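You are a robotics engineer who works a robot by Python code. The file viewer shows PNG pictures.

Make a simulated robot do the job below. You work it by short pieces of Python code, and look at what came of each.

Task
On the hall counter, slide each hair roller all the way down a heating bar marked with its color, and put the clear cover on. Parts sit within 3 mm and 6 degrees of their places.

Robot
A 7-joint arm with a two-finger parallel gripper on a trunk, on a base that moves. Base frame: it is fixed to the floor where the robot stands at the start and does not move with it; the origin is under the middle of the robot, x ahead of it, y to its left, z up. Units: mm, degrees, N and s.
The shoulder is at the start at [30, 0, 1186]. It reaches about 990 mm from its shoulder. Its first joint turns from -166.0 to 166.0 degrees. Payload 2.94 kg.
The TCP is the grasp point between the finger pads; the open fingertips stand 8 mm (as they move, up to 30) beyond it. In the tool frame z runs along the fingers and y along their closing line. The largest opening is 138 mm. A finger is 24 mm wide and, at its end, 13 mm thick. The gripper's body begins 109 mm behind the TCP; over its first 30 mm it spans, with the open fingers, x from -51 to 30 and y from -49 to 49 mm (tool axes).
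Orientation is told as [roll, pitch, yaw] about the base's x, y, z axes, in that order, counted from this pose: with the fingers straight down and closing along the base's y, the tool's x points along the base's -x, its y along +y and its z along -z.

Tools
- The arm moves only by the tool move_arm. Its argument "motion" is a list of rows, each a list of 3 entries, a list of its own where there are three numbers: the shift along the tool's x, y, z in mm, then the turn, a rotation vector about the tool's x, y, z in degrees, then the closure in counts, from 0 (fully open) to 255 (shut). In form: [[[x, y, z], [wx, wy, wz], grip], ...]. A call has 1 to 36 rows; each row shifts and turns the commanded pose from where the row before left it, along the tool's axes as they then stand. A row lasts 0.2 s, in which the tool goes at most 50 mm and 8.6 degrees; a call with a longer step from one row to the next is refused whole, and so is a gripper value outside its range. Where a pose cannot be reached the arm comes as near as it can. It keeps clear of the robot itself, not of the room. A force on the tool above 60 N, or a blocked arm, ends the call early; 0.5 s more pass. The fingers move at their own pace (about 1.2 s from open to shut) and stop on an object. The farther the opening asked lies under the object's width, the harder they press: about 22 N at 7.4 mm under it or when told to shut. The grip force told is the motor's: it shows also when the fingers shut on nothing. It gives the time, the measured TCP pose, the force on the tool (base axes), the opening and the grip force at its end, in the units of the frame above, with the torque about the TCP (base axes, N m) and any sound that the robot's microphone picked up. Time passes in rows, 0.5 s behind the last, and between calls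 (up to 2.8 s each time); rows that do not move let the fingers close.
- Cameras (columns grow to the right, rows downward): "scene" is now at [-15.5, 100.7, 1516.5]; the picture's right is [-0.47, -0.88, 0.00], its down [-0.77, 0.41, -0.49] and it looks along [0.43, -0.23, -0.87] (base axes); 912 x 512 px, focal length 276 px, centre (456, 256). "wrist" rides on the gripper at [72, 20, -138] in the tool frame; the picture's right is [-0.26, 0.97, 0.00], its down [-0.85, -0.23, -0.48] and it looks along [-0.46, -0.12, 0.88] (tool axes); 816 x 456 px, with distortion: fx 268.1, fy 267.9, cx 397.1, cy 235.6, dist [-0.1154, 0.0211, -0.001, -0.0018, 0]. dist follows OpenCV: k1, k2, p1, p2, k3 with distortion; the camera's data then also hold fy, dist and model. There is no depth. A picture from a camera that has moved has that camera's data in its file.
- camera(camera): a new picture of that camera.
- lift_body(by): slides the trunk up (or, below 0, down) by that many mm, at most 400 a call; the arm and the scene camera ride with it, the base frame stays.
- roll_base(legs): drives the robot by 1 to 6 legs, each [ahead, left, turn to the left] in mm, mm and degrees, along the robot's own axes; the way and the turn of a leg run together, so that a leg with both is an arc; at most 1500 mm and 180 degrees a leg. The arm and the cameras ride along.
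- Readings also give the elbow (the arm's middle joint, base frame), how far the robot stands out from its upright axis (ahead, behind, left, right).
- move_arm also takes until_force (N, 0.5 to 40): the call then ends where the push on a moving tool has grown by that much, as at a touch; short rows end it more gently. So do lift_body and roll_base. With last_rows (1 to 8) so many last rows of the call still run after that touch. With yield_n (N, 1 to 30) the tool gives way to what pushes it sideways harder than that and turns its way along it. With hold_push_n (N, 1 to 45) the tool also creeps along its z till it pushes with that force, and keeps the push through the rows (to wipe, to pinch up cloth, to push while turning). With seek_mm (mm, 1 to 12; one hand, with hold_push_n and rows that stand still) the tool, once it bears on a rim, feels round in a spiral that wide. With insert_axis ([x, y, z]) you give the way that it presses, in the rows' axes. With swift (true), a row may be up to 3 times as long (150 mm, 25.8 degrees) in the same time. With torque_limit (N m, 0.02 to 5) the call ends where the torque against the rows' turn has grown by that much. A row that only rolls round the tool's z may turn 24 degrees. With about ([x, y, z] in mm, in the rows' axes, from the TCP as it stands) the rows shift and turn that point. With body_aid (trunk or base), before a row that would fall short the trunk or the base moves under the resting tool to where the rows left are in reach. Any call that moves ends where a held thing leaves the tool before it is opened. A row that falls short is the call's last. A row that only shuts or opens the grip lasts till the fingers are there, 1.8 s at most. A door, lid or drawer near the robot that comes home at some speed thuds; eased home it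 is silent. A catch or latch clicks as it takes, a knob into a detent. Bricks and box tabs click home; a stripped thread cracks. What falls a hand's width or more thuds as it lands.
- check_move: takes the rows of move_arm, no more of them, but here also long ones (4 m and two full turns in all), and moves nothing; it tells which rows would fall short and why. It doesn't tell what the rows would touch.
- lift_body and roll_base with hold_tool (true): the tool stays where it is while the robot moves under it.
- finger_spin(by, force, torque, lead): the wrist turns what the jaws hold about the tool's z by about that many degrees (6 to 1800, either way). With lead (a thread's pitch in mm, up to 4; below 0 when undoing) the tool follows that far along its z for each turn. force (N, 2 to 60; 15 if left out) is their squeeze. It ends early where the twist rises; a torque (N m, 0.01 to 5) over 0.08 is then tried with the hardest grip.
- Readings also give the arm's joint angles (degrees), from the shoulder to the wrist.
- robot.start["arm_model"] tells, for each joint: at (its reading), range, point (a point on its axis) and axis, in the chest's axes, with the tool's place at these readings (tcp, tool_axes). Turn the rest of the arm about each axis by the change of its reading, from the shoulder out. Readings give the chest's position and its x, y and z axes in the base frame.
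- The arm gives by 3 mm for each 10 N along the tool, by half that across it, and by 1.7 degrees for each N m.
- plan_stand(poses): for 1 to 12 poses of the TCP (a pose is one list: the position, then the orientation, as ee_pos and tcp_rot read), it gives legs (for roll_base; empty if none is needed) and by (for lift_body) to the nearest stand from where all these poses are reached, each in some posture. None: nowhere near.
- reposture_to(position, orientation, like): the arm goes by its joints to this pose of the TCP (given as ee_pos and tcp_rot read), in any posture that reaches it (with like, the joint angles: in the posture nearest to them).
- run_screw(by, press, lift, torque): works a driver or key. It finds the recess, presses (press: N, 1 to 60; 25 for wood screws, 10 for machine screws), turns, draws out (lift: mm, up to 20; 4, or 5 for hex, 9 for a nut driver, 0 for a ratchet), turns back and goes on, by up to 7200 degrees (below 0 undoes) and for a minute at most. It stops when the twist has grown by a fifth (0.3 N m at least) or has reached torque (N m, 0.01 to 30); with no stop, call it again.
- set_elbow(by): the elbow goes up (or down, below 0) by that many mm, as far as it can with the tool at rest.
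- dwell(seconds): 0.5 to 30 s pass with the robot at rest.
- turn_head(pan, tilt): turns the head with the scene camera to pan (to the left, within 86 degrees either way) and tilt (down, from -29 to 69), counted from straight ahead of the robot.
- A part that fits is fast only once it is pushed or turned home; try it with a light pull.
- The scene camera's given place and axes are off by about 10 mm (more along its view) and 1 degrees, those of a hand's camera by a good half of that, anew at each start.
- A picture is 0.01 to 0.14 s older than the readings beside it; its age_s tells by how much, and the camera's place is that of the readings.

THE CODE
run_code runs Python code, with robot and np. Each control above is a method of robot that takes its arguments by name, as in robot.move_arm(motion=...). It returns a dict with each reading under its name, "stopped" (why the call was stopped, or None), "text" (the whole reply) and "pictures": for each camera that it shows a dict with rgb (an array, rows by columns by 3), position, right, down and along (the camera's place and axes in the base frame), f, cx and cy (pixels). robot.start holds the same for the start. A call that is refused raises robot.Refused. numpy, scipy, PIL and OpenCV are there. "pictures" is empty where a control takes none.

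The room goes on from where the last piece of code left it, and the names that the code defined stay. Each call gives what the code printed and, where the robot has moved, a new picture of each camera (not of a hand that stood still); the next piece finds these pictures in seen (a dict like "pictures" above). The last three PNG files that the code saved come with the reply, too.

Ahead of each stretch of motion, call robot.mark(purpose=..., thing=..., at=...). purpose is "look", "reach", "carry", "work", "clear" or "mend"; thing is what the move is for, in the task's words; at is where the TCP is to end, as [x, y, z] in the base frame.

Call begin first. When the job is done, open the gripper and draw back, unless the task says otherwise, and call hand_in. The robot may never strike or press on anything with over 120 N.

Request:
begin()

```text
The code runs in /workdir/runs/start0.
clock: 0.0
ee_pos: [400.9, -223.2, 1099.4]
tcp_rot: [0.0, 0.0, 0.1]
wrist_force: [-0.2, 0.2, 0.1]
moment: [-0.04, 0.02, 0.01]
grip_width: 138.0
grasp_force: 0.0
joint angles: [31.3, 13.6, 0.3, 108.3, -0.1, 58.1, -30.9]
elbow: [132.5, -63.4, 1529.3]
trunk travel left (down, up): [-406.0, 47.0]
robot x, y, heading: [-5.4, -2.5, -0.0]
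stands out: [452.0, 283.0, 283.0, 316.0]
chest position: [0.3, 0.4, 1185.0]
chest axes: [[1.0, 0.0, 0.0], [0.0, 1.0, 0.0], [0.0, 0.0, 1.0]]
head pan, tilt: [-28.0, 60.8]
at 0 s; pictures: scene, wrist
```

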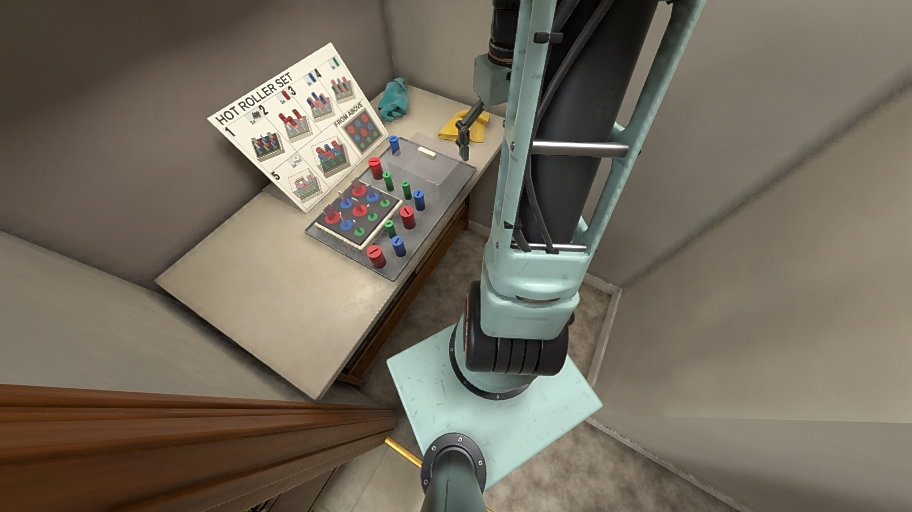

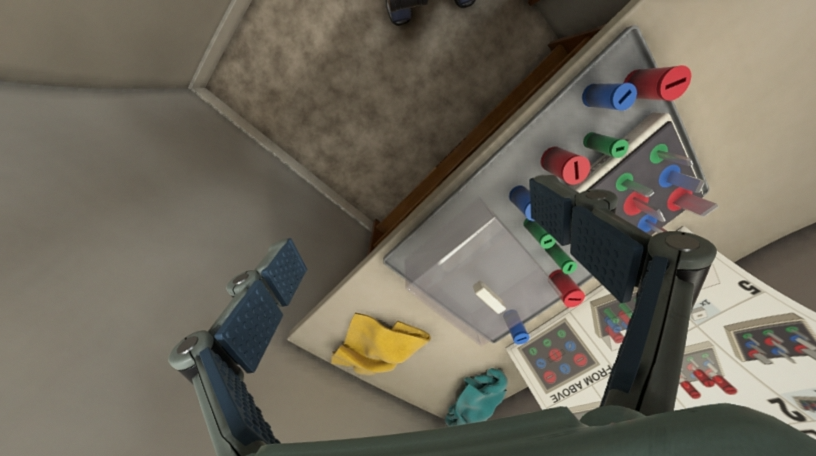

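```python
from PIL import Image
import cv2, os
st=robot.start
print(st.keys())
print(st['arm_model'])
for k,p in st['pictures'].items():
    print(k,{a:b for a,b in p.items() if a!='rgb'},p['rgb'].shape)
def crop(p,box,s,name):
    im=Image.fromarray(p['rgb']).crop(box)
    im=im.resize((int(im.width*s),int(im.height*s)),Image.BICUBIC); im.save(name)
S0=st['pictures']['scene'];W0=st['pictures']['wrist']
crop(S0,(195,30,405,220),6,'a.png')
crop(S0,(295,120,485,290),6,'b.png')
crop(W0,(480,40,740,360),4,'c.png')
```

```text
dict_keys(['stopped', 'text', 'clock', 'ee_pos', 'tcp_rot', 'wrist_force', 'moment', 'grip_width', 'grasp_force', 'joint angles', 'elbow', 'trunk travel left (down, up)', 'robot x, y, heading', 'stands out', 'chest position', 'chest axes', 'head pan, tilt', 'pictures', 'arm_model'])
{'at': [31.25, 13.56, 0.34, 108.34, -0.11, 58.1, -30.87], 'range': [[-164.0, 164.0], [-84.0, 118.0], [-147.0, 147.0], [2.0, 147.0], [-164.0, 164.0], [-115.0, 115.0], [-172.0, 172.0]], 'point': [[30.0, 0.0, -140.0], [30.0, 0.0, 0.0], [51.7, -13.1, 105.0], [130.7, -60.9, 341.9], [227.8, -119.0, 311.8], [401.2, -222.7, 186.0], [401.2, -222.7, 116.0]], 'axis': [[0.0, 0.0, -1.0], [0.5188, 0.8549, 0.0], [0.2005, -0.1217, 0.9721], [0.5139, 0.8579, 0.0014], [0.7287, -0.4356, -0.5285], [0.513, 0.8584, -0.0002], [-0.0001, -0.0001, -1.0]], 'slides': [False, False, False, False, False, False, False], 'tcp': [401.2, -222.7, -86.0], 'tool_axes': [[-1.0, 0.0, 0.0001], [0.0, 1.0, -0.0001], [-0.0001, -0.0001, -1.0]]}
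scene {'position': array([ -15.5,  100.7, 1516.5]), 'right': array([-0.4697, -0.8828,  0.    ]), 'down': array([-0.7709,  0.4102, -0.4873]), 'along': array([ 0.4302, -0.2289, -0.8732]), 'f': 275.8, 'cx': 456.0, 'cy': 256.0, 'age_s': 0.095} (512, 912, 3)
wrist {'position': array([ 329.5, -201.8, 1237.1]), 'right': array([ 2.626e-01,  9.649e-01, -5.000e-04]), 'down': array([ 0.8496, -0.231 ,  0.4742]), 'along': array([ 0.4574, -0.1249, -0.8804]), 'f': 268.1, 'cx': 397.1, 'cy': 235.6, 'fy': 267.9, 'dist': array([-0.1154,  0.0211, -0.001 , -0.0018,  0.    ]), 'model': 'radial', 'age_s': 0.096} (456, 816, 3)
at 0 s; pictures: a.png, b.png, c.png
```

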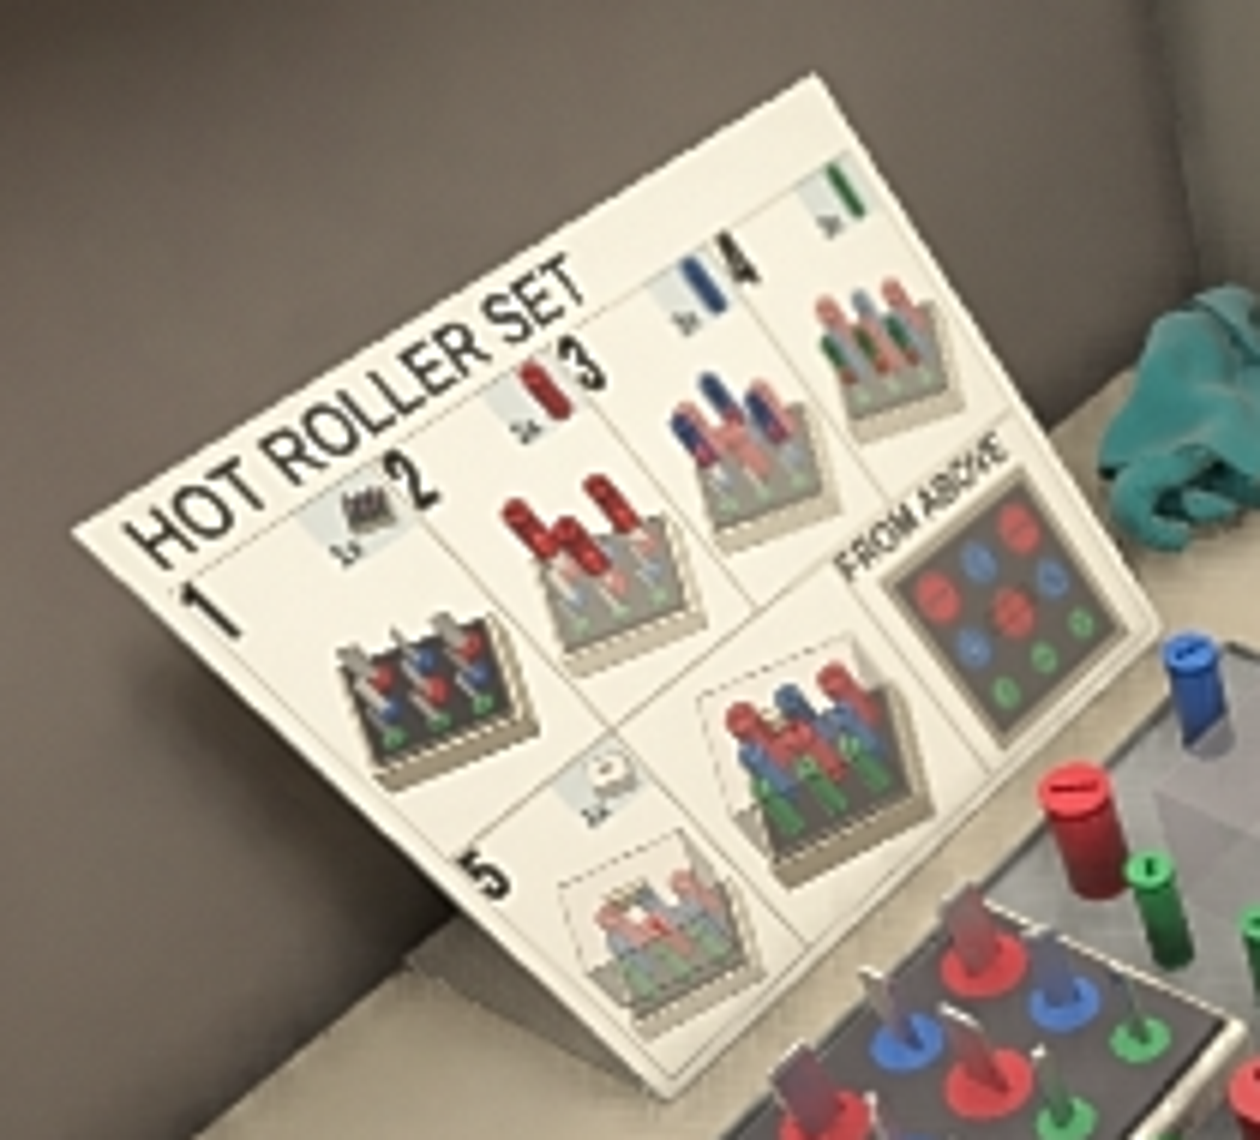

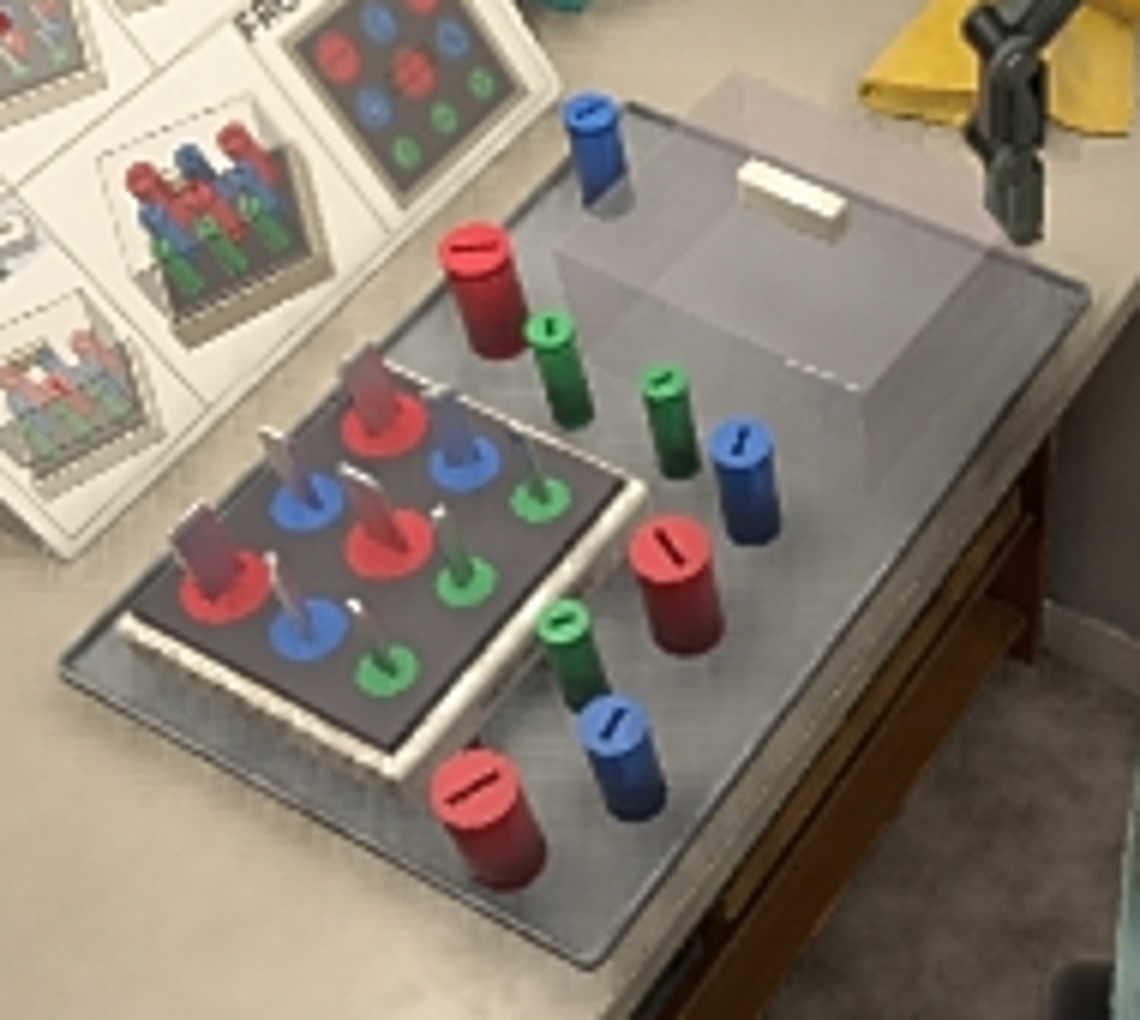

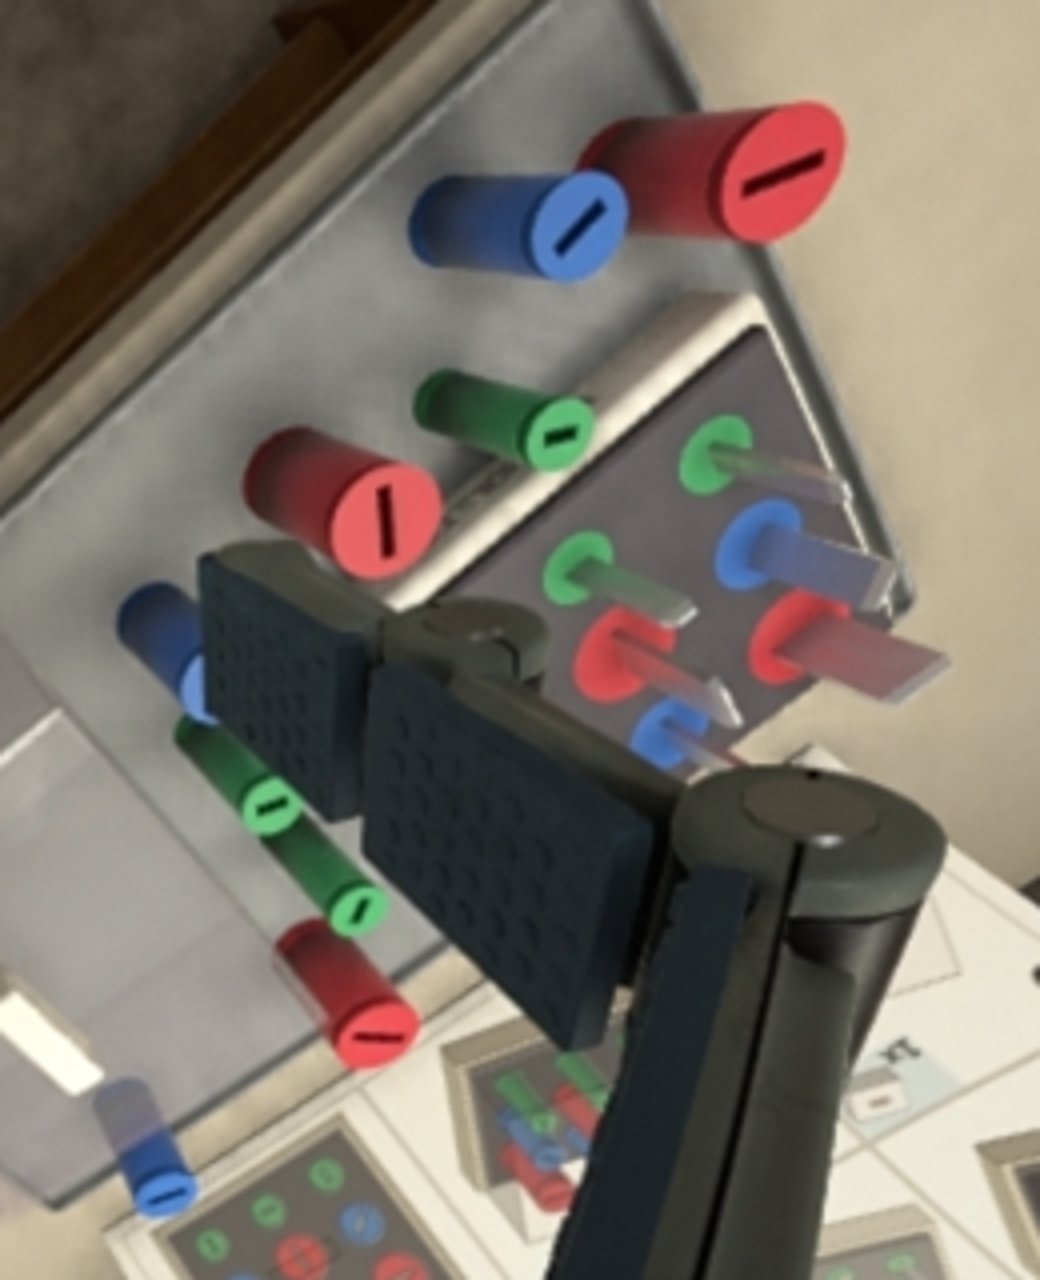

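```python
from scipy.spatial.transform import Rotation as Rot
from scipy.optimize import least_squares
np.set_printoptions(precision=2,suppress=True,linewidth=160)
def camR(p):
    M=np.array([p['right'],p['down'],p['along']],float).T
    u,s,vt=np.linalg.svd(M); return u@vt
def Kd(p):
    K=np.array([[p['f'],0,p['cx']],[0,p.get('fy',p['f']),p['cy']],[0,0,1.]])
    return K,np.array(p.get('dist',np.zeros(5)),float)
def proj(p,X):
    X=np.asarray(X,float); sh=X.shape[:-1]
    c=(X.reshape(-1,3)-p['position'])@camR(p)
    x=c[:,0]/c[:,2];y=c[:,1]/c[:,2];K,d=Kd(p);r2=x*x+y*y
    k=1+d[0]*r2+d[1]*r2*r2
    xd=x*k+2*d[2]*x*y+d[3]*(r2+2*x*x); yd=y*k+d[2]*(r2+2*y*y)+2*d[3]*x*y
    return np.stack([K[0,0]*xd+K[0,2],K[1,1]*yd+K[1,2]],-1).reshape(sh+(2,))
def ray(p,uv):
    K,d=Kd(p); uv=np.asarray(uv,float); sh=uv.shape[:-1]; uv=uv.reshape(-1,2)
    xd=(uv[:,0]-K[0,2])/K[0,0]; yd=(uv[:,1]-K[1,2])/K[1,1]; x=xd.copy();y=yd.copy()
    for i in range(40):
        r2=x*x+y*y;k=1+d[0]*r2+d[1]*r2*r2
        x,y=(xd-2*d[2]*x*y-d[3]*(r2+2*x*x))/k,(yd-d[2]*(r2+2*y*y)-2*d[3]*x*y)/k
    v=np.stack([x,y,np.ones_like(x)],-1)@camR(p).T
    return (v/np.linalg.norm(v,axis=1,keepdims=True)).reshape(sh+(3,))
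def onz(p,uv,z):
    v=ray(p,uv); t=(z-p['position'][2])/v[...,2]; return p['position']+v*t[...,None]
def tri(obs):
    A=np.zeros((3,3));b=np.zeros(3)
    for p,uv in obs:
        v=ray(p,uv);M=np.eye(3)-np.outer(v,v);A+=M;b+=M@p['position']
    X=np.linalg.solve(A,b); return X,[proj(p,X)-uv for p,uv in obs]
ub=lambda u,v:np.array([295+(u+.5)/6-.5,120+(v+.5)/6-.5])
uc=lambda u,v:np.array([480+(u+.5)/4-.5,40+(v+.5)/4-.5])
pairs={'R1':((474,789),(784,172)),'B1':((613,726),(580,227)),'G1':((564,621),(560,434)),'R2':((670,548),(386,521)),'G2':((664,382),(272,805)),'G3':((550,327),(359,910)),'R3':((476,248),(377,1037)),'B3':((591,110),(166,1196)),
'ga':((386,670),(715,455)),'gb':((466,582),(578,568)),'ba':((307,629),(758,545)),'rm':((388,543),(625,655)),'ra':((225,586),(798,637)),'bm':((306,502),(670,733)),
'gbtop':((439,513),(683,614)),'gatop':((354,606),(843,490)),'rmtop':((361,478),(728,703)),'ratop':((190,521),(917,679)),'trayFL':((60,668),(912,605)),'trayFR':((630,104),(53,1205))}
for k,(a,b) in pairs.items():
    X,r=tri([(S0,ub(*a)),(W0,uc(*b))]); print(k,X,r)
def avg(cam,n=8):
    ps=[robot.camera(camera=cam)['pictures'][cam] for i in range(n)]
    p=dict(ps[-1]); p['f32']=np.mean([q['rgb'].astype(np.float32) for q in ps],0); p['rgb']=np.clip(p['f32']+.5,0,255).astype(np.uint8)
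    p['sd']=np.std([q['rgb'].astype(np.float32) for q in ps],0).mean()
    return p
r=robot.camera(camera='scene'); print(r['text'])
print(np.abs(r['pictures']['scene']['rgb'].astype(float)-S0['rgb']).mean())
```

```text
R1 [386.38 119.3  920.08] [array([0.33, 0.3 ]), array([0.68, 0.68])]
B1 [388.7   56.38 919.22] [array([0.33, 0.28]), array([0.66, 0.69])]
G1 [449.71  54.8  919.17] [array([0.37, 0.38]), array([0.72, 0.86])]
R2 [465.51  -2.83 918.31] [array([0.47, 0.48]), array([0.9, 1.1])]
G2 [563.52 -40.39 915.49] [array([0.32, 0.44]), array([0.56, 0.92])]
G3 [622.39  -4.4  916.08] [array([0.41, 0.71]), array([0.7 , 1.35])]
R3 [694.96   9.02 914.63] [array([0.27, 0.58]), array([0.43, 1.04])]
B3 [769.86 -83.42 912.23] [array([0.22, 0.65]), array([0.29, 1.12])]
ga [478.74 133.79 897.17] [array([0.44, 0.48]), array([0.79, 0.97])]
gb [509.26  85.26 896.6 ] [array([0.41, 0.48]), array([0.72, 0.97])]
ba [517.66 158.56 896.72] [array([0.45, 0.54]), array([0.79, 1.02])]
rm [549.77 110.21 895.66] [array([0.28, 0.37]), array([0.49, 0.71])]
ra [560.86 185.27 895.85] [array([0.3 , 0.39]), array([0.51, 0.71])]
bm [591.13 136.96 895.71] [array([0.43, 0.61]), array([0.71, 1.11])]
gbtop [508.77  84.17 945.66] [array([0.46, 0.6 ]), array([0.9 , 1.25])]
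gatop [478.68 132.96 945.43] [array([0.3 , 0.37]), array([0.62, 0.76])]
rmtop [546.75 108.53 944.33] [array([0.21, 0.3 ]), array([0.39, 0.59])]
ratop [557.38 182.37 944.34] [array([0.38, 0.55]), array([0.77, 1.03])]
trayFL [579.98 272.31 864.18] [array([0.21, 0.26]), array([0.35, 0.45])]
trayFR [ 838.36 -123.83  853.36] [array([0.34, 1.01]), array([0.4 , 1.63])]
taken
0.8047981485288743
at 0 s; pictures: none, as the robot has not moved
```

```python
S0=avg('scene',6);W0=avg('wrist',6);print(S0['sd'],W0['sd'],S0['position'],W0['position'])
def top(p,z,xr,yr,s,name=None,grid=50):
    # picture: up = +x, left = +y
    xs=np.arange(xr[1],xr[0],-1/s); ys=np.arange(yr[1],yr[0],-1/s)
    X,Y=np.meshgrid(xs,ys,indexing='ij')
    uv=proj(p,np.stack([X,Y,np.full_like(X,z)],-1)).astype(np.float32)
    im=cv2.remap(p['rgb'],uv[...,0],uv[...,1],cv2.INTER_CUBIC)
    if grid:
        for x in np.arange(np.ceil(xr[0]/grid)*grid,xr[1],grid):
            r=int((xr[1]-x)*s);cv2.line(im,(0,r),(12,r),(255,255,0),1);cv2.putText(im,'%d'%x,(14,r+4),0,.45,(255,255,0),1)
            for y in np.arange(np.ceil(yr[0]/grid)*grid,yr[1],grid):
                c=int((yr[1]-y)*s);cv2.drawMarker(im,(c,r),(255,255,0),cv2.MARKER_CROSS,5,1)
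        for y in np.arange(np.ceil(yr[0]/grid)*grid,yr[1],grid):
            c=int((yr[1]-y)*s);cv2.putText(im,'%d'%y,(c-12,14),0,.45,(255,255,0),1)
    if name: Image.fromarray(im).save(name)
    return im
top(S0,917,(320,850),(-330,300),2,'a.png');top(W0,917,(320,850),(-330,300),2,'b.png');top(S0,896,(420,680),(-20,240),4,'c.png');
```

```text
0.6659673 3.026541 [ -15.5  100.7 1516.5] [ 329.5 -201.8 1237.1]
at 0 s; pictures: a.png, b.png, c.png
```

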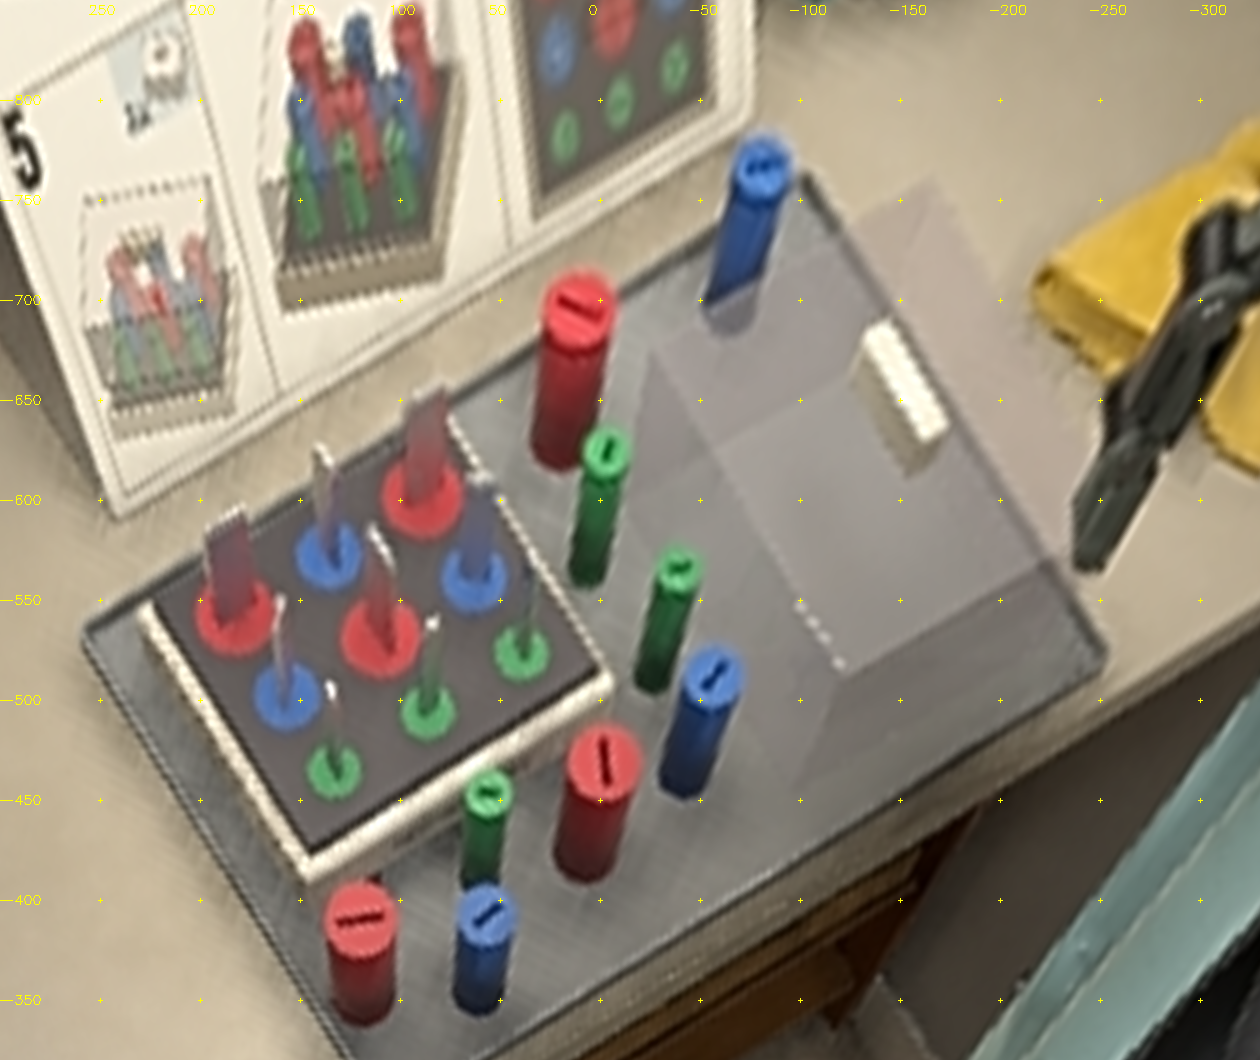

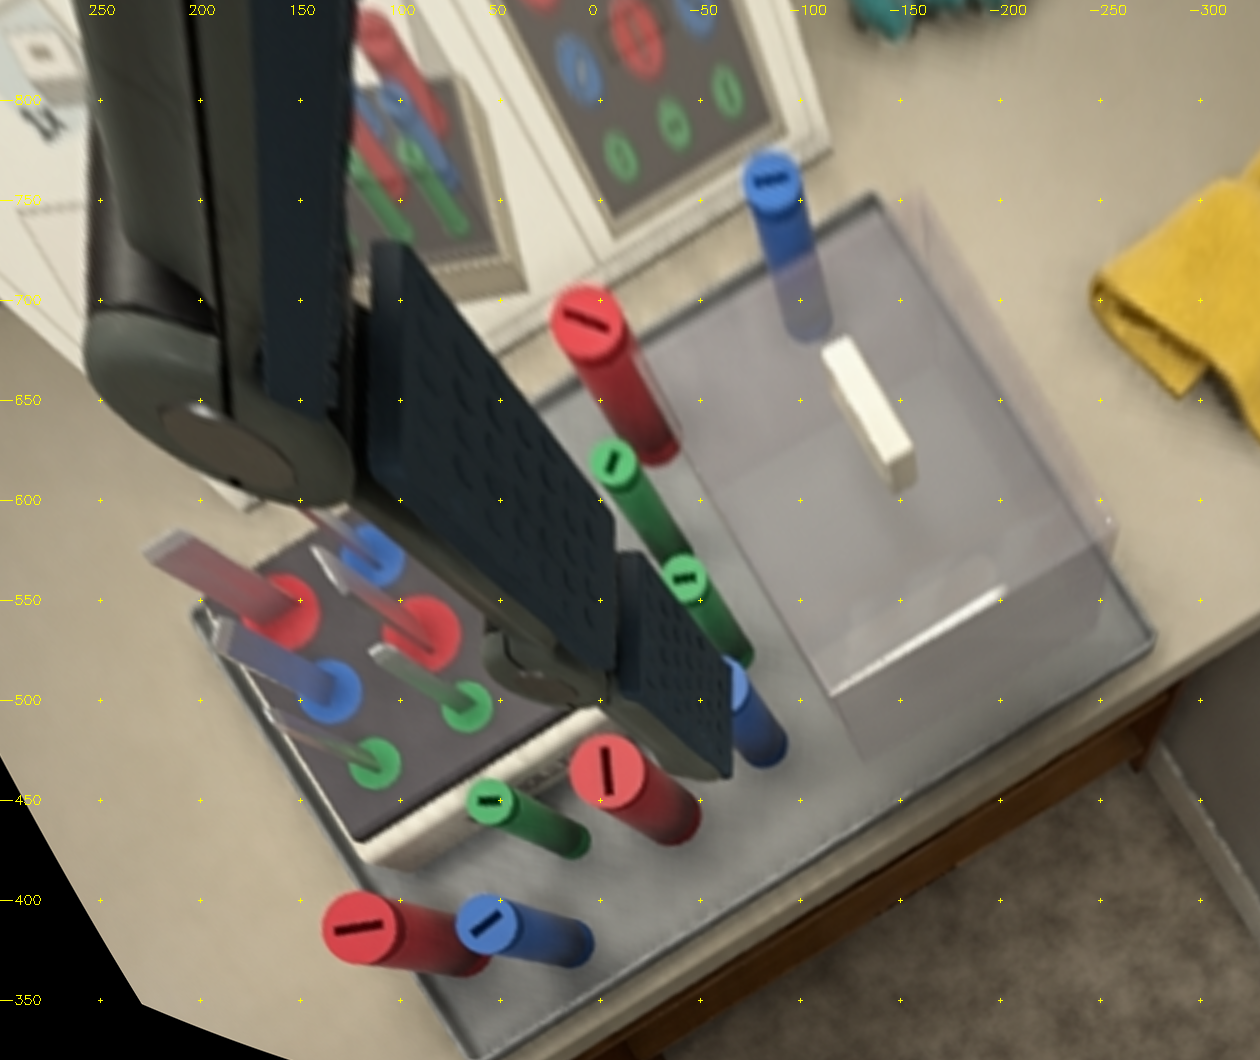

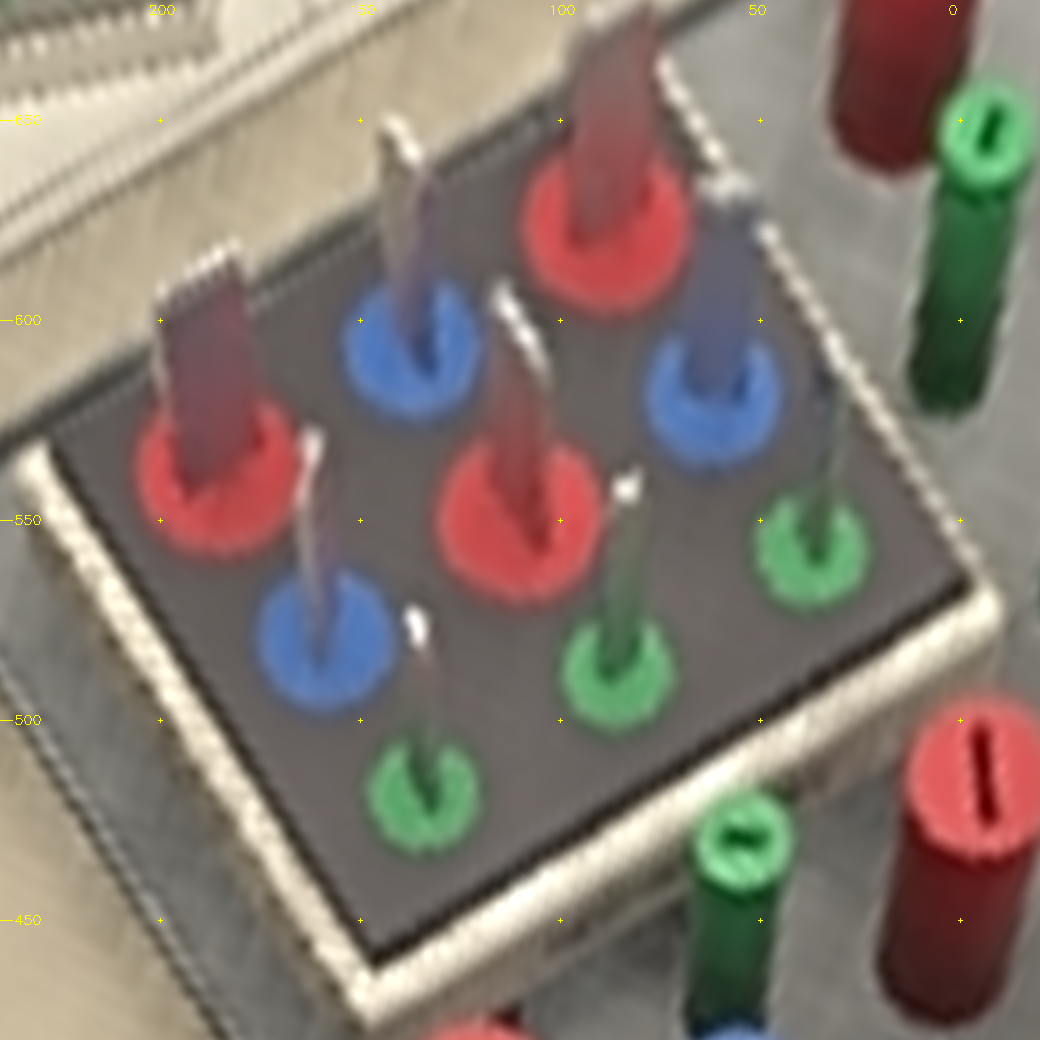

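```python
from scipy.interpolate import CubicSpline
R0=np.diag([-1.,1,-1])
def Rof(rpy): return Rot.from_euler('xyz',rpy,degrees=True).as_matrix()@R0
def cnt(w): return int(round(255*(1-w/138.)))
class S: pass
S.p=np.array([401.3,-222.5,1099.2]);S.R=Rof([0,0,0]);S.g=0;S.last=st
LOG=[]
def rows_for(poses,grips):
    p,R=S.p.copy(),S.R.copy();rows=[]
    for (q,Q),g in zip(poses,grips):
        rows.append([[float(a) for a in R.T@(q-p)],[float(a) for a in Rot.from_matrix(R.T@Q).as_rotvec(degrees=True)],int(round(g))]);p,R=q,Q
    return rows,p,R
def path(pts,blend=25):
    pts=[np.array(a,float) for a in pts];out=[pts[0]]
    for i in range(1,len(pts)-1):
        a,b,c=pts[i-1:i+2];la=np.linalg.norm(b-a);lc=np.linalg.norm(c-b)
        d1=min(blend,la*(.5 if i>1 else .95));d2=min(blend,lc*(.5 if i<len(pts)-2 else .95))
        u=b+(a-b)/la*d1;v=b+(c-b)/lc*d2
        out+=[(1-t)**2*u+2*t*(1-t)*b+t*t*v for t in np.linspace(0,1,15)]
    out.append(pts[-1]);out=np.array(out);s=np.r_[0,np.cumsum(np.linalg.norm(np.diff(out,axis=0),axis=1))]
    return out,s
def plan(pts,rpy=None,g=None,step=40,rstep=7.5,blend=25,rot_span=(0,1),g_span=(0,.7)):
    P,s=path([S.p]+list(pts),blend);L=s[-1]
    Q=S.R if rpy is None else Rof(rpy if np.ndim(rpy) else [0,0,rpy])
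    rv=Rot.from_matrix(Q@S.R.T).as_rotvec();g=S.g if g is None else g
    for n in range(1,37):
        t=np.arange(1,n+1)/n;e=.35*t+.65*(3*t*t-2*t**3)
        fr=np.clip((e-rot_span[0])/(rot_span[1]-rot_span[0]),0,1)
        if np.diff(np.r_[0,e]).max()*L<=step and np.diff(np.r_[0,fr]).max()*np.degrees(np.linalg.norm(rv))<=rstep:break
    poses=[(np.array([np.interp(a*L,s,P[:,k]) for k in range(3)]),Rot.from_rotvec(rv*f).as_matrix()@S.R) for a,f in zip(e,fr)]
    gs=S.g+(g-S.g)*np.clip((e-g_span[0])/(g_span[1]-g_span[0]),0,1)
    return rows_for(poses,gs)
def run(pl,**kw):
    rows,p,R=pl;r=robot.move_arm(motion=rows,**kw);S.p,S.R,S.g=p,R,rows[-1][2];S.last=r
    print('cmd',p,Rot.from_matrix(R@R0).as_euler('xyz',degrees=True),'rows',len(rows),'stopped:',r['stopped'])
    print('  pos',r['ee_pos'],'rot',r['tcp_rot'],'F',r['wrist_force'],'M',r['moment'],'w',r['grip_width'],'gf',r['grasp_force'],'t',r['clock'])
    for l in r['text'].split('\n'):
        if 'sound' in l.lower() or 'heard' in l.lower() or 'mean' in l.lower():print('  ',l)
    LOG.append((p.copy(),R.copy(),r))
    if r['stopped']: S.p=np.array(r['ee_pos'],float);S.R=Rof(r['tcp_rot'])
    return r
V=[]
def view(tag,n=6):
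    p=avg('wrist',n);p['tag']=tag;p['ee']=np.array(S.last['ee_pos'],float);p['rpy']=np.array(S.last['tcp_rot'],float);p['cp']=S.p.copy();p['cR']=S.R.copy();p['w']=S.last['grip_width'];V.append(p);return p
W0.update(tag='start',ee=np.array(st['ee_pos']),rpy=np.array(st['tcp_rot']),cp=S.p.copy(),cR=S.R.copy(),w=138);V.append(W0)
pl=plan([[465,-3,1015]],5,cnt(50))
print(robot.check_move(motion=pl[0])['text'])
robot.mark(purpose='reach',thing='red hair roller',at=[465,-3,925])
r=run(pl);print(r['text'])
v=view('hoverR2');crop(v,(200,0,816,456),2.2,'a.png')
for v in V:
    for R,p in((Rof(v['rpy']),v['ee']),(v['cR'],v['cp'])):
        print(R.T@(v['position']-p),Rot.from_matrix(R.T@camR(v)).as_euler('xyz',degrees=True))
```

```text
every row is in reach
cmd [ 465.   -3. 1015.] [0. 0. 5.] rows 8 stopped: None
  pos [465.1, -2.8, 1016.2] rot [-0.1, 0.1, 4.8] F [-0.2, 0.5, -0.3] M [0.03, -0.06, -0.01] w 49.1 gf 0.0 t 2.1
clock: 2.1
ee_pos: [465.1, -2.8, 1016.2]
tcp_rot: [-0.1, 0.1, 4.8]
wrist_force: [-0.2, 0.5, -0.3]
moment: [0.03, -0.06, -0.01]
grip_width: 49.1
grasp_force: 0.0
joint angles: [7.6, 21.5, 8.6, 113.3, -4.5, 45.6, -1.2]
elbow: [190.0, -17.9, 1512.2]
joints allow a turn about the tool's z of: [230.0, -220.0]
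trunk travel left (down, up): [-406.0, 47.0]
robot x, y, heading: [-5.4, -2.5, -0.0]
stands out: [517.0, 283.0, 283.0, 283.0]
chest position: [0.1, 0.3, 1185.0]
chest axes: [[1.0, 0.0, 0.0002], [0.0, 1.0, 0.0001], [-0.0002, -0.0001, 1.0]]
head pan, tilt: [-28.0, 60.8]
[  71.36   21.52 -137.7 ] [-28.31  -0.03 105.32]
[  71.8   20.7 -137.9] [-28.31  -0.03 105.22]
[  71.41   19.79 -137.51] [-28.41   0.07 105.27]
[  70.99   20.46 -138.8 ] [-28.34  -0.05 105.47]
at 2 s; pictures: scene, wrist, a.png
```

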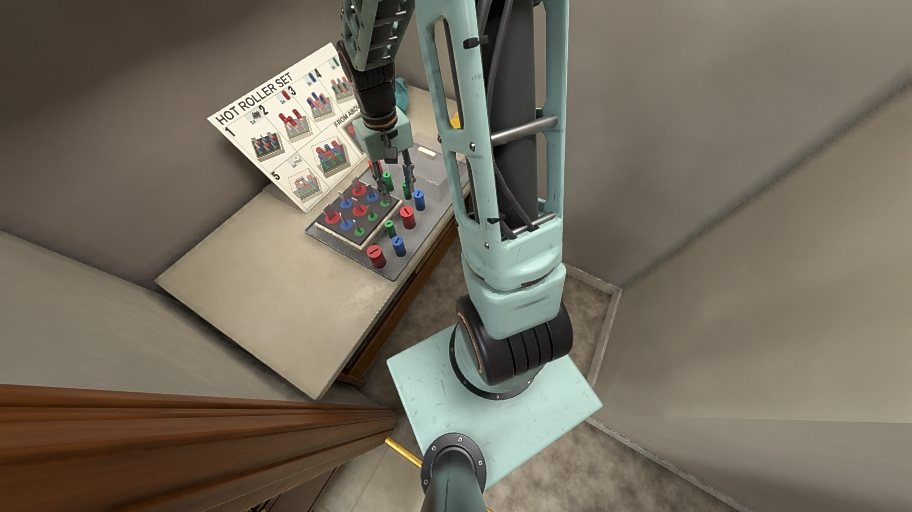

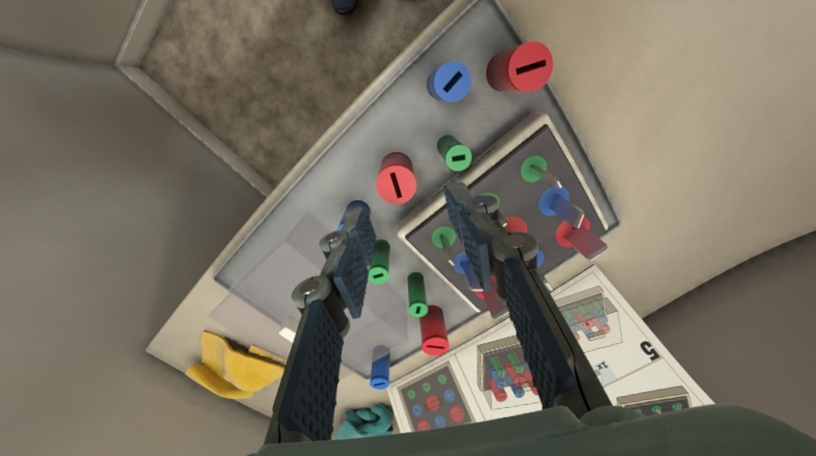

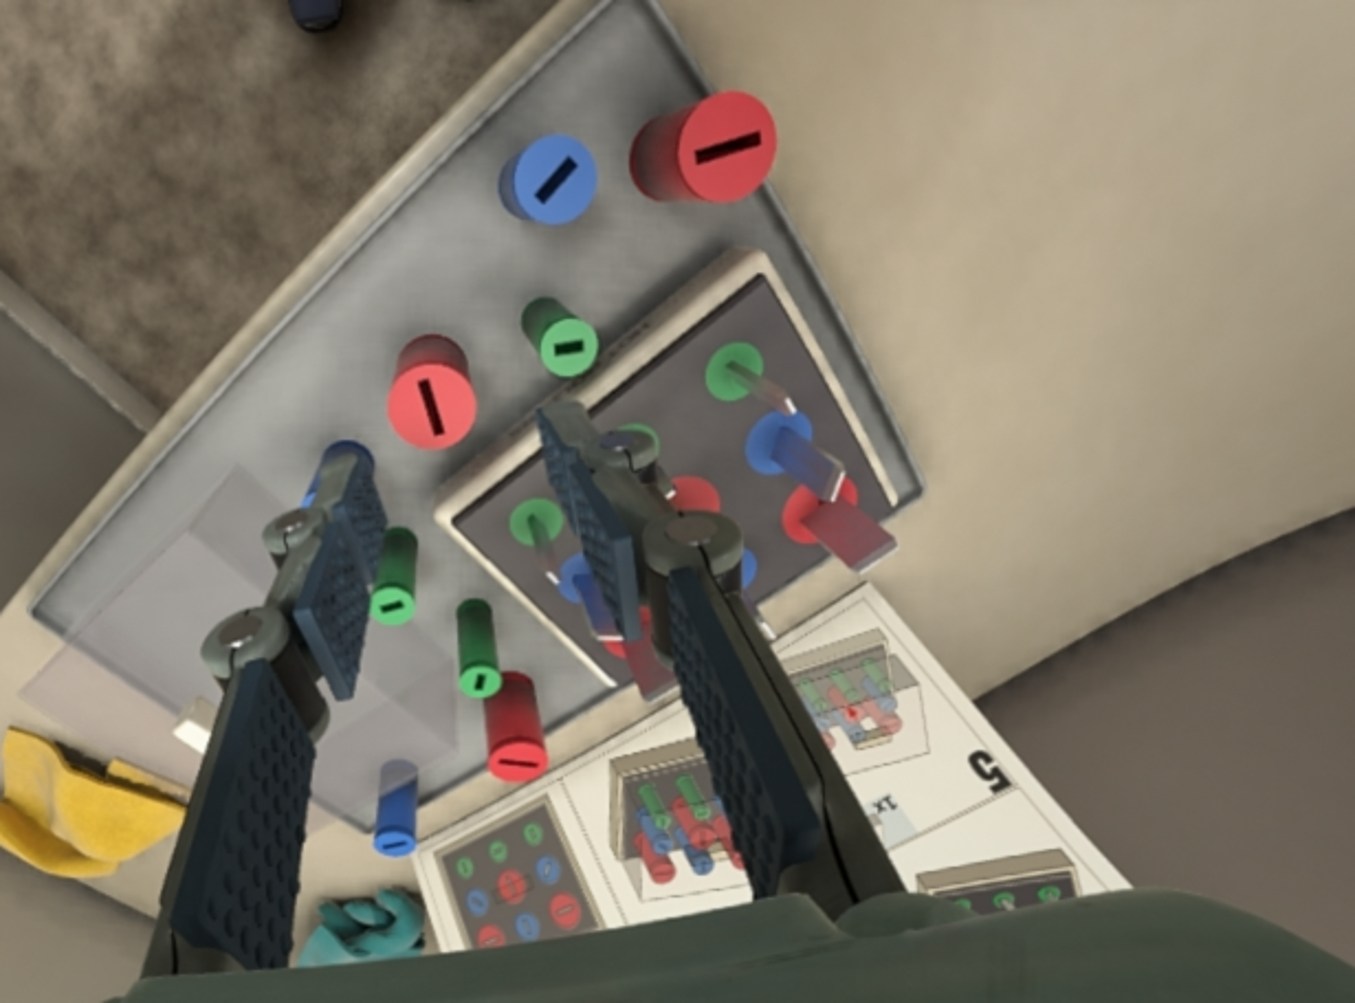

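```python
from scipy.ndimage import map_coordinates
def samp(p,uv):
    f=p['f32'];return np.stack([map_coordinates(f[...,c],[uv[...,1],uv[...,0]],order=1,mode='nearest') for c in range(3)],-1)
def iscol(c,k):
    r,g,b=c[...,0],c[...,1],c[...,2]
    if k=='r':return (r>1.7*g)&(r>1.6*b)&(r>120)
    if k=='g':return (g>1.3*r)&(g>1.2*b)&(g>95)
    return (b>1.5*r)&(b>1.2*g)&(b>110)
def edges(p,c,rad,k,iters=4,n=72):
    c=np.array(c,float);th=np.arange(n)*2*np.pi/n;d=np.stack([np.cos(th),np.sin(th),0*th],1);rr=rad
    H,Wd=p['rgb'].shape[:2]
    if (c-p['position'])@p['along']<.45*np.linalg.norm(c-p['position']):return None
    for it in range(iters):
        half=[4,3,2.2,2.2,2.2][it]
        u0=proj(p,c+d*rr);tg=np.roll(u0,-1,0)-np.roll(u0,1,0);nr=np.stack([tg[:,1],-tg[:,0]],1);nr/=np.linalg.norm(nr,axis=1,keepdims=True)
        nr*=np.sign(((u0-proj(p,c))*nr).sum(1))[:,None]
        half=min(half,max(1.6,.42*np.linalg.norm(u0-proj(p,c),axis=1).mean()))
        ts=np.linspace(-half,half,41);C=samp(p,u0[:,None]+ts[None,:,None]*nr[:,None])
        ci=C[:,:3].mean(1);co=C[:,-3:].mean(1);ok=iscol(ci,k)&(u0[:,0]>4)&(u0[:,0]<Wd-5)&(u0[:,1]>4)&(u0[:,1]<H-5)
        if ok.sum()<12:return None
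        ch='rgb'.index(k);sel=ci[ok];ref=np.median(sel[sel[:,ch]>=np.percentile(sel[:,ch],40)],0)
        ok&=(np.linalg.norm(ci-ref,axis=1)<(22 if it>1 else 35))&(np.linalg.norm(ci-co,axis=1)>40)
        pts=[]
        for i in np.where(ok)[0]:
            dv=ci[i]-co[i];a=(C[i]-co[i])@dv/(dv@dv);j=np.argmax(a<.5)
            if j==0:continue
            t=ts[j-1]+(a[j-1]-.5)/(a[j-1]-a[j])*(ts[1]-ts[0]);pts.append(u0[i]+t*nr[i])
        if len(pts)<12:return None
        pts=np.array(pts);X=onz(p,pts,c[2])[:,:2]
        f=least_squares(lambda q:np.r_[np.linalg.norm(X-q[:2],axis=1)-q[2],(q[2]-rad)*(1 if it>1 else 3)],[c[0],c[1],rr],loss='soft_l1',f_scale=.25)
        c[:2]=f.x[:2];rr=f.x[2]
    return dict(pts=pts,c=c,r=rr,rms=np.median(np.abs(f.fun))*1.48,n=len(pts))
RAD={'R':18,'B':14.7,'G':11.5,'r':20,'b':16.5,'g':13.5}
OBJ={'R1':[386.4,119.3,918],'B1':[388.7,56.4,918],'G1':[449.7,54.8,918],'R2':[465.5,-2.8,918],'B2':[512,-57,918],'G2':[562,-41,918],'G3':[620,-5.5,918],'R3':[690,7,918],'B3':[762,-85,918],
'ga':[478.7,133.8,896],'gb':[509.3,85.3,896],'gc':[541,37,896],'ba':[518,159,896],'rm':[550,110,896],'bc':[581,62,896],'ra':[560,185,896],'bm':[591,137,896],'rc':[622,88,896]}
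S0['tag']='scene0'
for p in [S0]+V:
    p['E']={}
    print(p['tag'])
    for k,c in OBJ.items():
        e=edges(p,c,RAD[k[0]],k[0].lower())
        if e: print('  ',k,e['c'],round(e['r'],2),round(e['rms'],2),e['n'])
        if e and e['n']>=28 and e['rms']<.45:p['E'][k]=e
def show(p,box,s,name,pts=(),lines=()):
    im=np.array(Image.fromarray(p['rgb']).crop(box).resize((int((box[2]-box[0])*s),int((box[3]-box[1])*s)),Image.BICUBIC))
    T=lambda uv:np.round(((np.asarray(uv)-box[:2]+.5)*s-.5)*16).astype(np.int32)
    for uv in pts:
        for q in T(uv).reshape(-1,2):cv2.circle(im,(int(q[0]),int(q[1])),20,(255,255,0),-1,cv2.LINE_AA,4)
    for uv in lines:cv2.polylines(im,[T(uv)],True,(255,255,0),1,cv2.LINE_AA,4)
    Image.fromarray(im).save(name)
show(V[1],(340,30,640,400),3.5,'a.png',[e['pts'] for e in V[1]['E'].values()])
```

```text
scene0
   R1 [389.75 119.7  918.  ] 18.48 0.35 66
   B1 [392.09  56.77 918.  ] 15.01 0.28 57
   G1 [453.53  56.14 918.  ] 11.99 0.36 67
   R2 [468.02  -2.06 918.  ] 18.51 0.46 60
   B2 [511.05 -56.33 918.  ] 14.73 0.45 57
   G2 [563.97 -39.45 918.  ] 10.69 0.55 30
   G3 [623.97  -3.   918.  ] 11.4 0.25 48
   R3 [694.62  10.63 918.  ] 18.11 0.37 42
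   B3 [765.34 -80.57 918.  ] 14.23 0.51 50
   ga [481.63 134.15 896.  ] 13.57 0.24 60
   gb [512.27  85.82 896.  ] 13.58 0.3 56
   gc [542.79  37.31 896.  ] 13.62 0.33 58
   ba [520.49 158.69 896.  ] 17.14 0.48 62
   rm [551.02 110.03 896.  ] 20.74 0.45 60
   bc [581.26  61.8  896.  ] 16.98 0.21 51
   ra [562.63 184.92 896.  ] 21.03 0.34 52
   bm [593.   136.75 896.  ] 17.02 0.46 59
   rc [623.59  88.4  896.  ] 20.89 0.32 54
start
   R1 [386.05 119.62 918.  ] 18.32 0.15 72
   B1 [388.01  56.28 918.  ] 14.94 0.15 72
   G1 [449.6   54.96 918.  ] 11.64 0.33 72
   R2 [464.12  -3.87 918.  ] 18.37 0.16 72
   G2 [560.34 -42.18 918.  ] 11.47 0.2 58
   G3 [618.24  -7.   918.  ] 11.39 0.2 63
   R3 [688.51   6.21 918.  ] 18.07 0.41 67
   B3 [758.4  -86.15 918.  ] 14.4 0.37 59
   ga [477.46 133.34 896.  ] 13.56 0.11 61
   gb [507.82  84.29 896.  ] 13.47 0.09 59
   ba [515.83 157.34 896.  ] 16.96 0.1 56
   rm [546.14 108.52 896.  ] 20.64 0.09 42
   ra [557.67 183.42 896.  ] 20.43 0.11 35
   bm [588.32 134.44 896.  ] 17.08 0.16 31
hoverR2
   R1 [387.68 119.43 918.  ] 18.33 0.08 72
   B1 [389.65  55.89 918.  ] 14.88 0.03 72
   G1 [451.08  54.79 918.  ] 11.47 0.11 72
   R2 [465.97  -3.74 918.  ] 18.33 0.09 65
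   G2 [562.2  -41.82 918.  ] 11.32 0.15 72
   G3 [620.68  -5.95 918.  ] 11.41 0.13 72
   R3 [691.29   7.47 918.  ] 18.29 0.32 72
   B3 [761.21 -84.61 918.  ] 14.58 0.16 67
   ga [479.3  133.15 896.  ] 13.48 0.07 63
   gc [540.22  35.54 896.  ] 13.53 0.15 62
   ba [517.95 157.35 896.  ] 16.99 0.05 50
   rm [548.14 108.67 896.  ] 20.19 0.08 22
   bc [578.78  59.47 896.  ] 16.92 0.13 26
   ra [559.93 183.79 896.  ] 20.54 0.05 40
   bm [590.48 135.18 896.  ] 16.61 0.06 18
at 2 s; pictures: a.png
```

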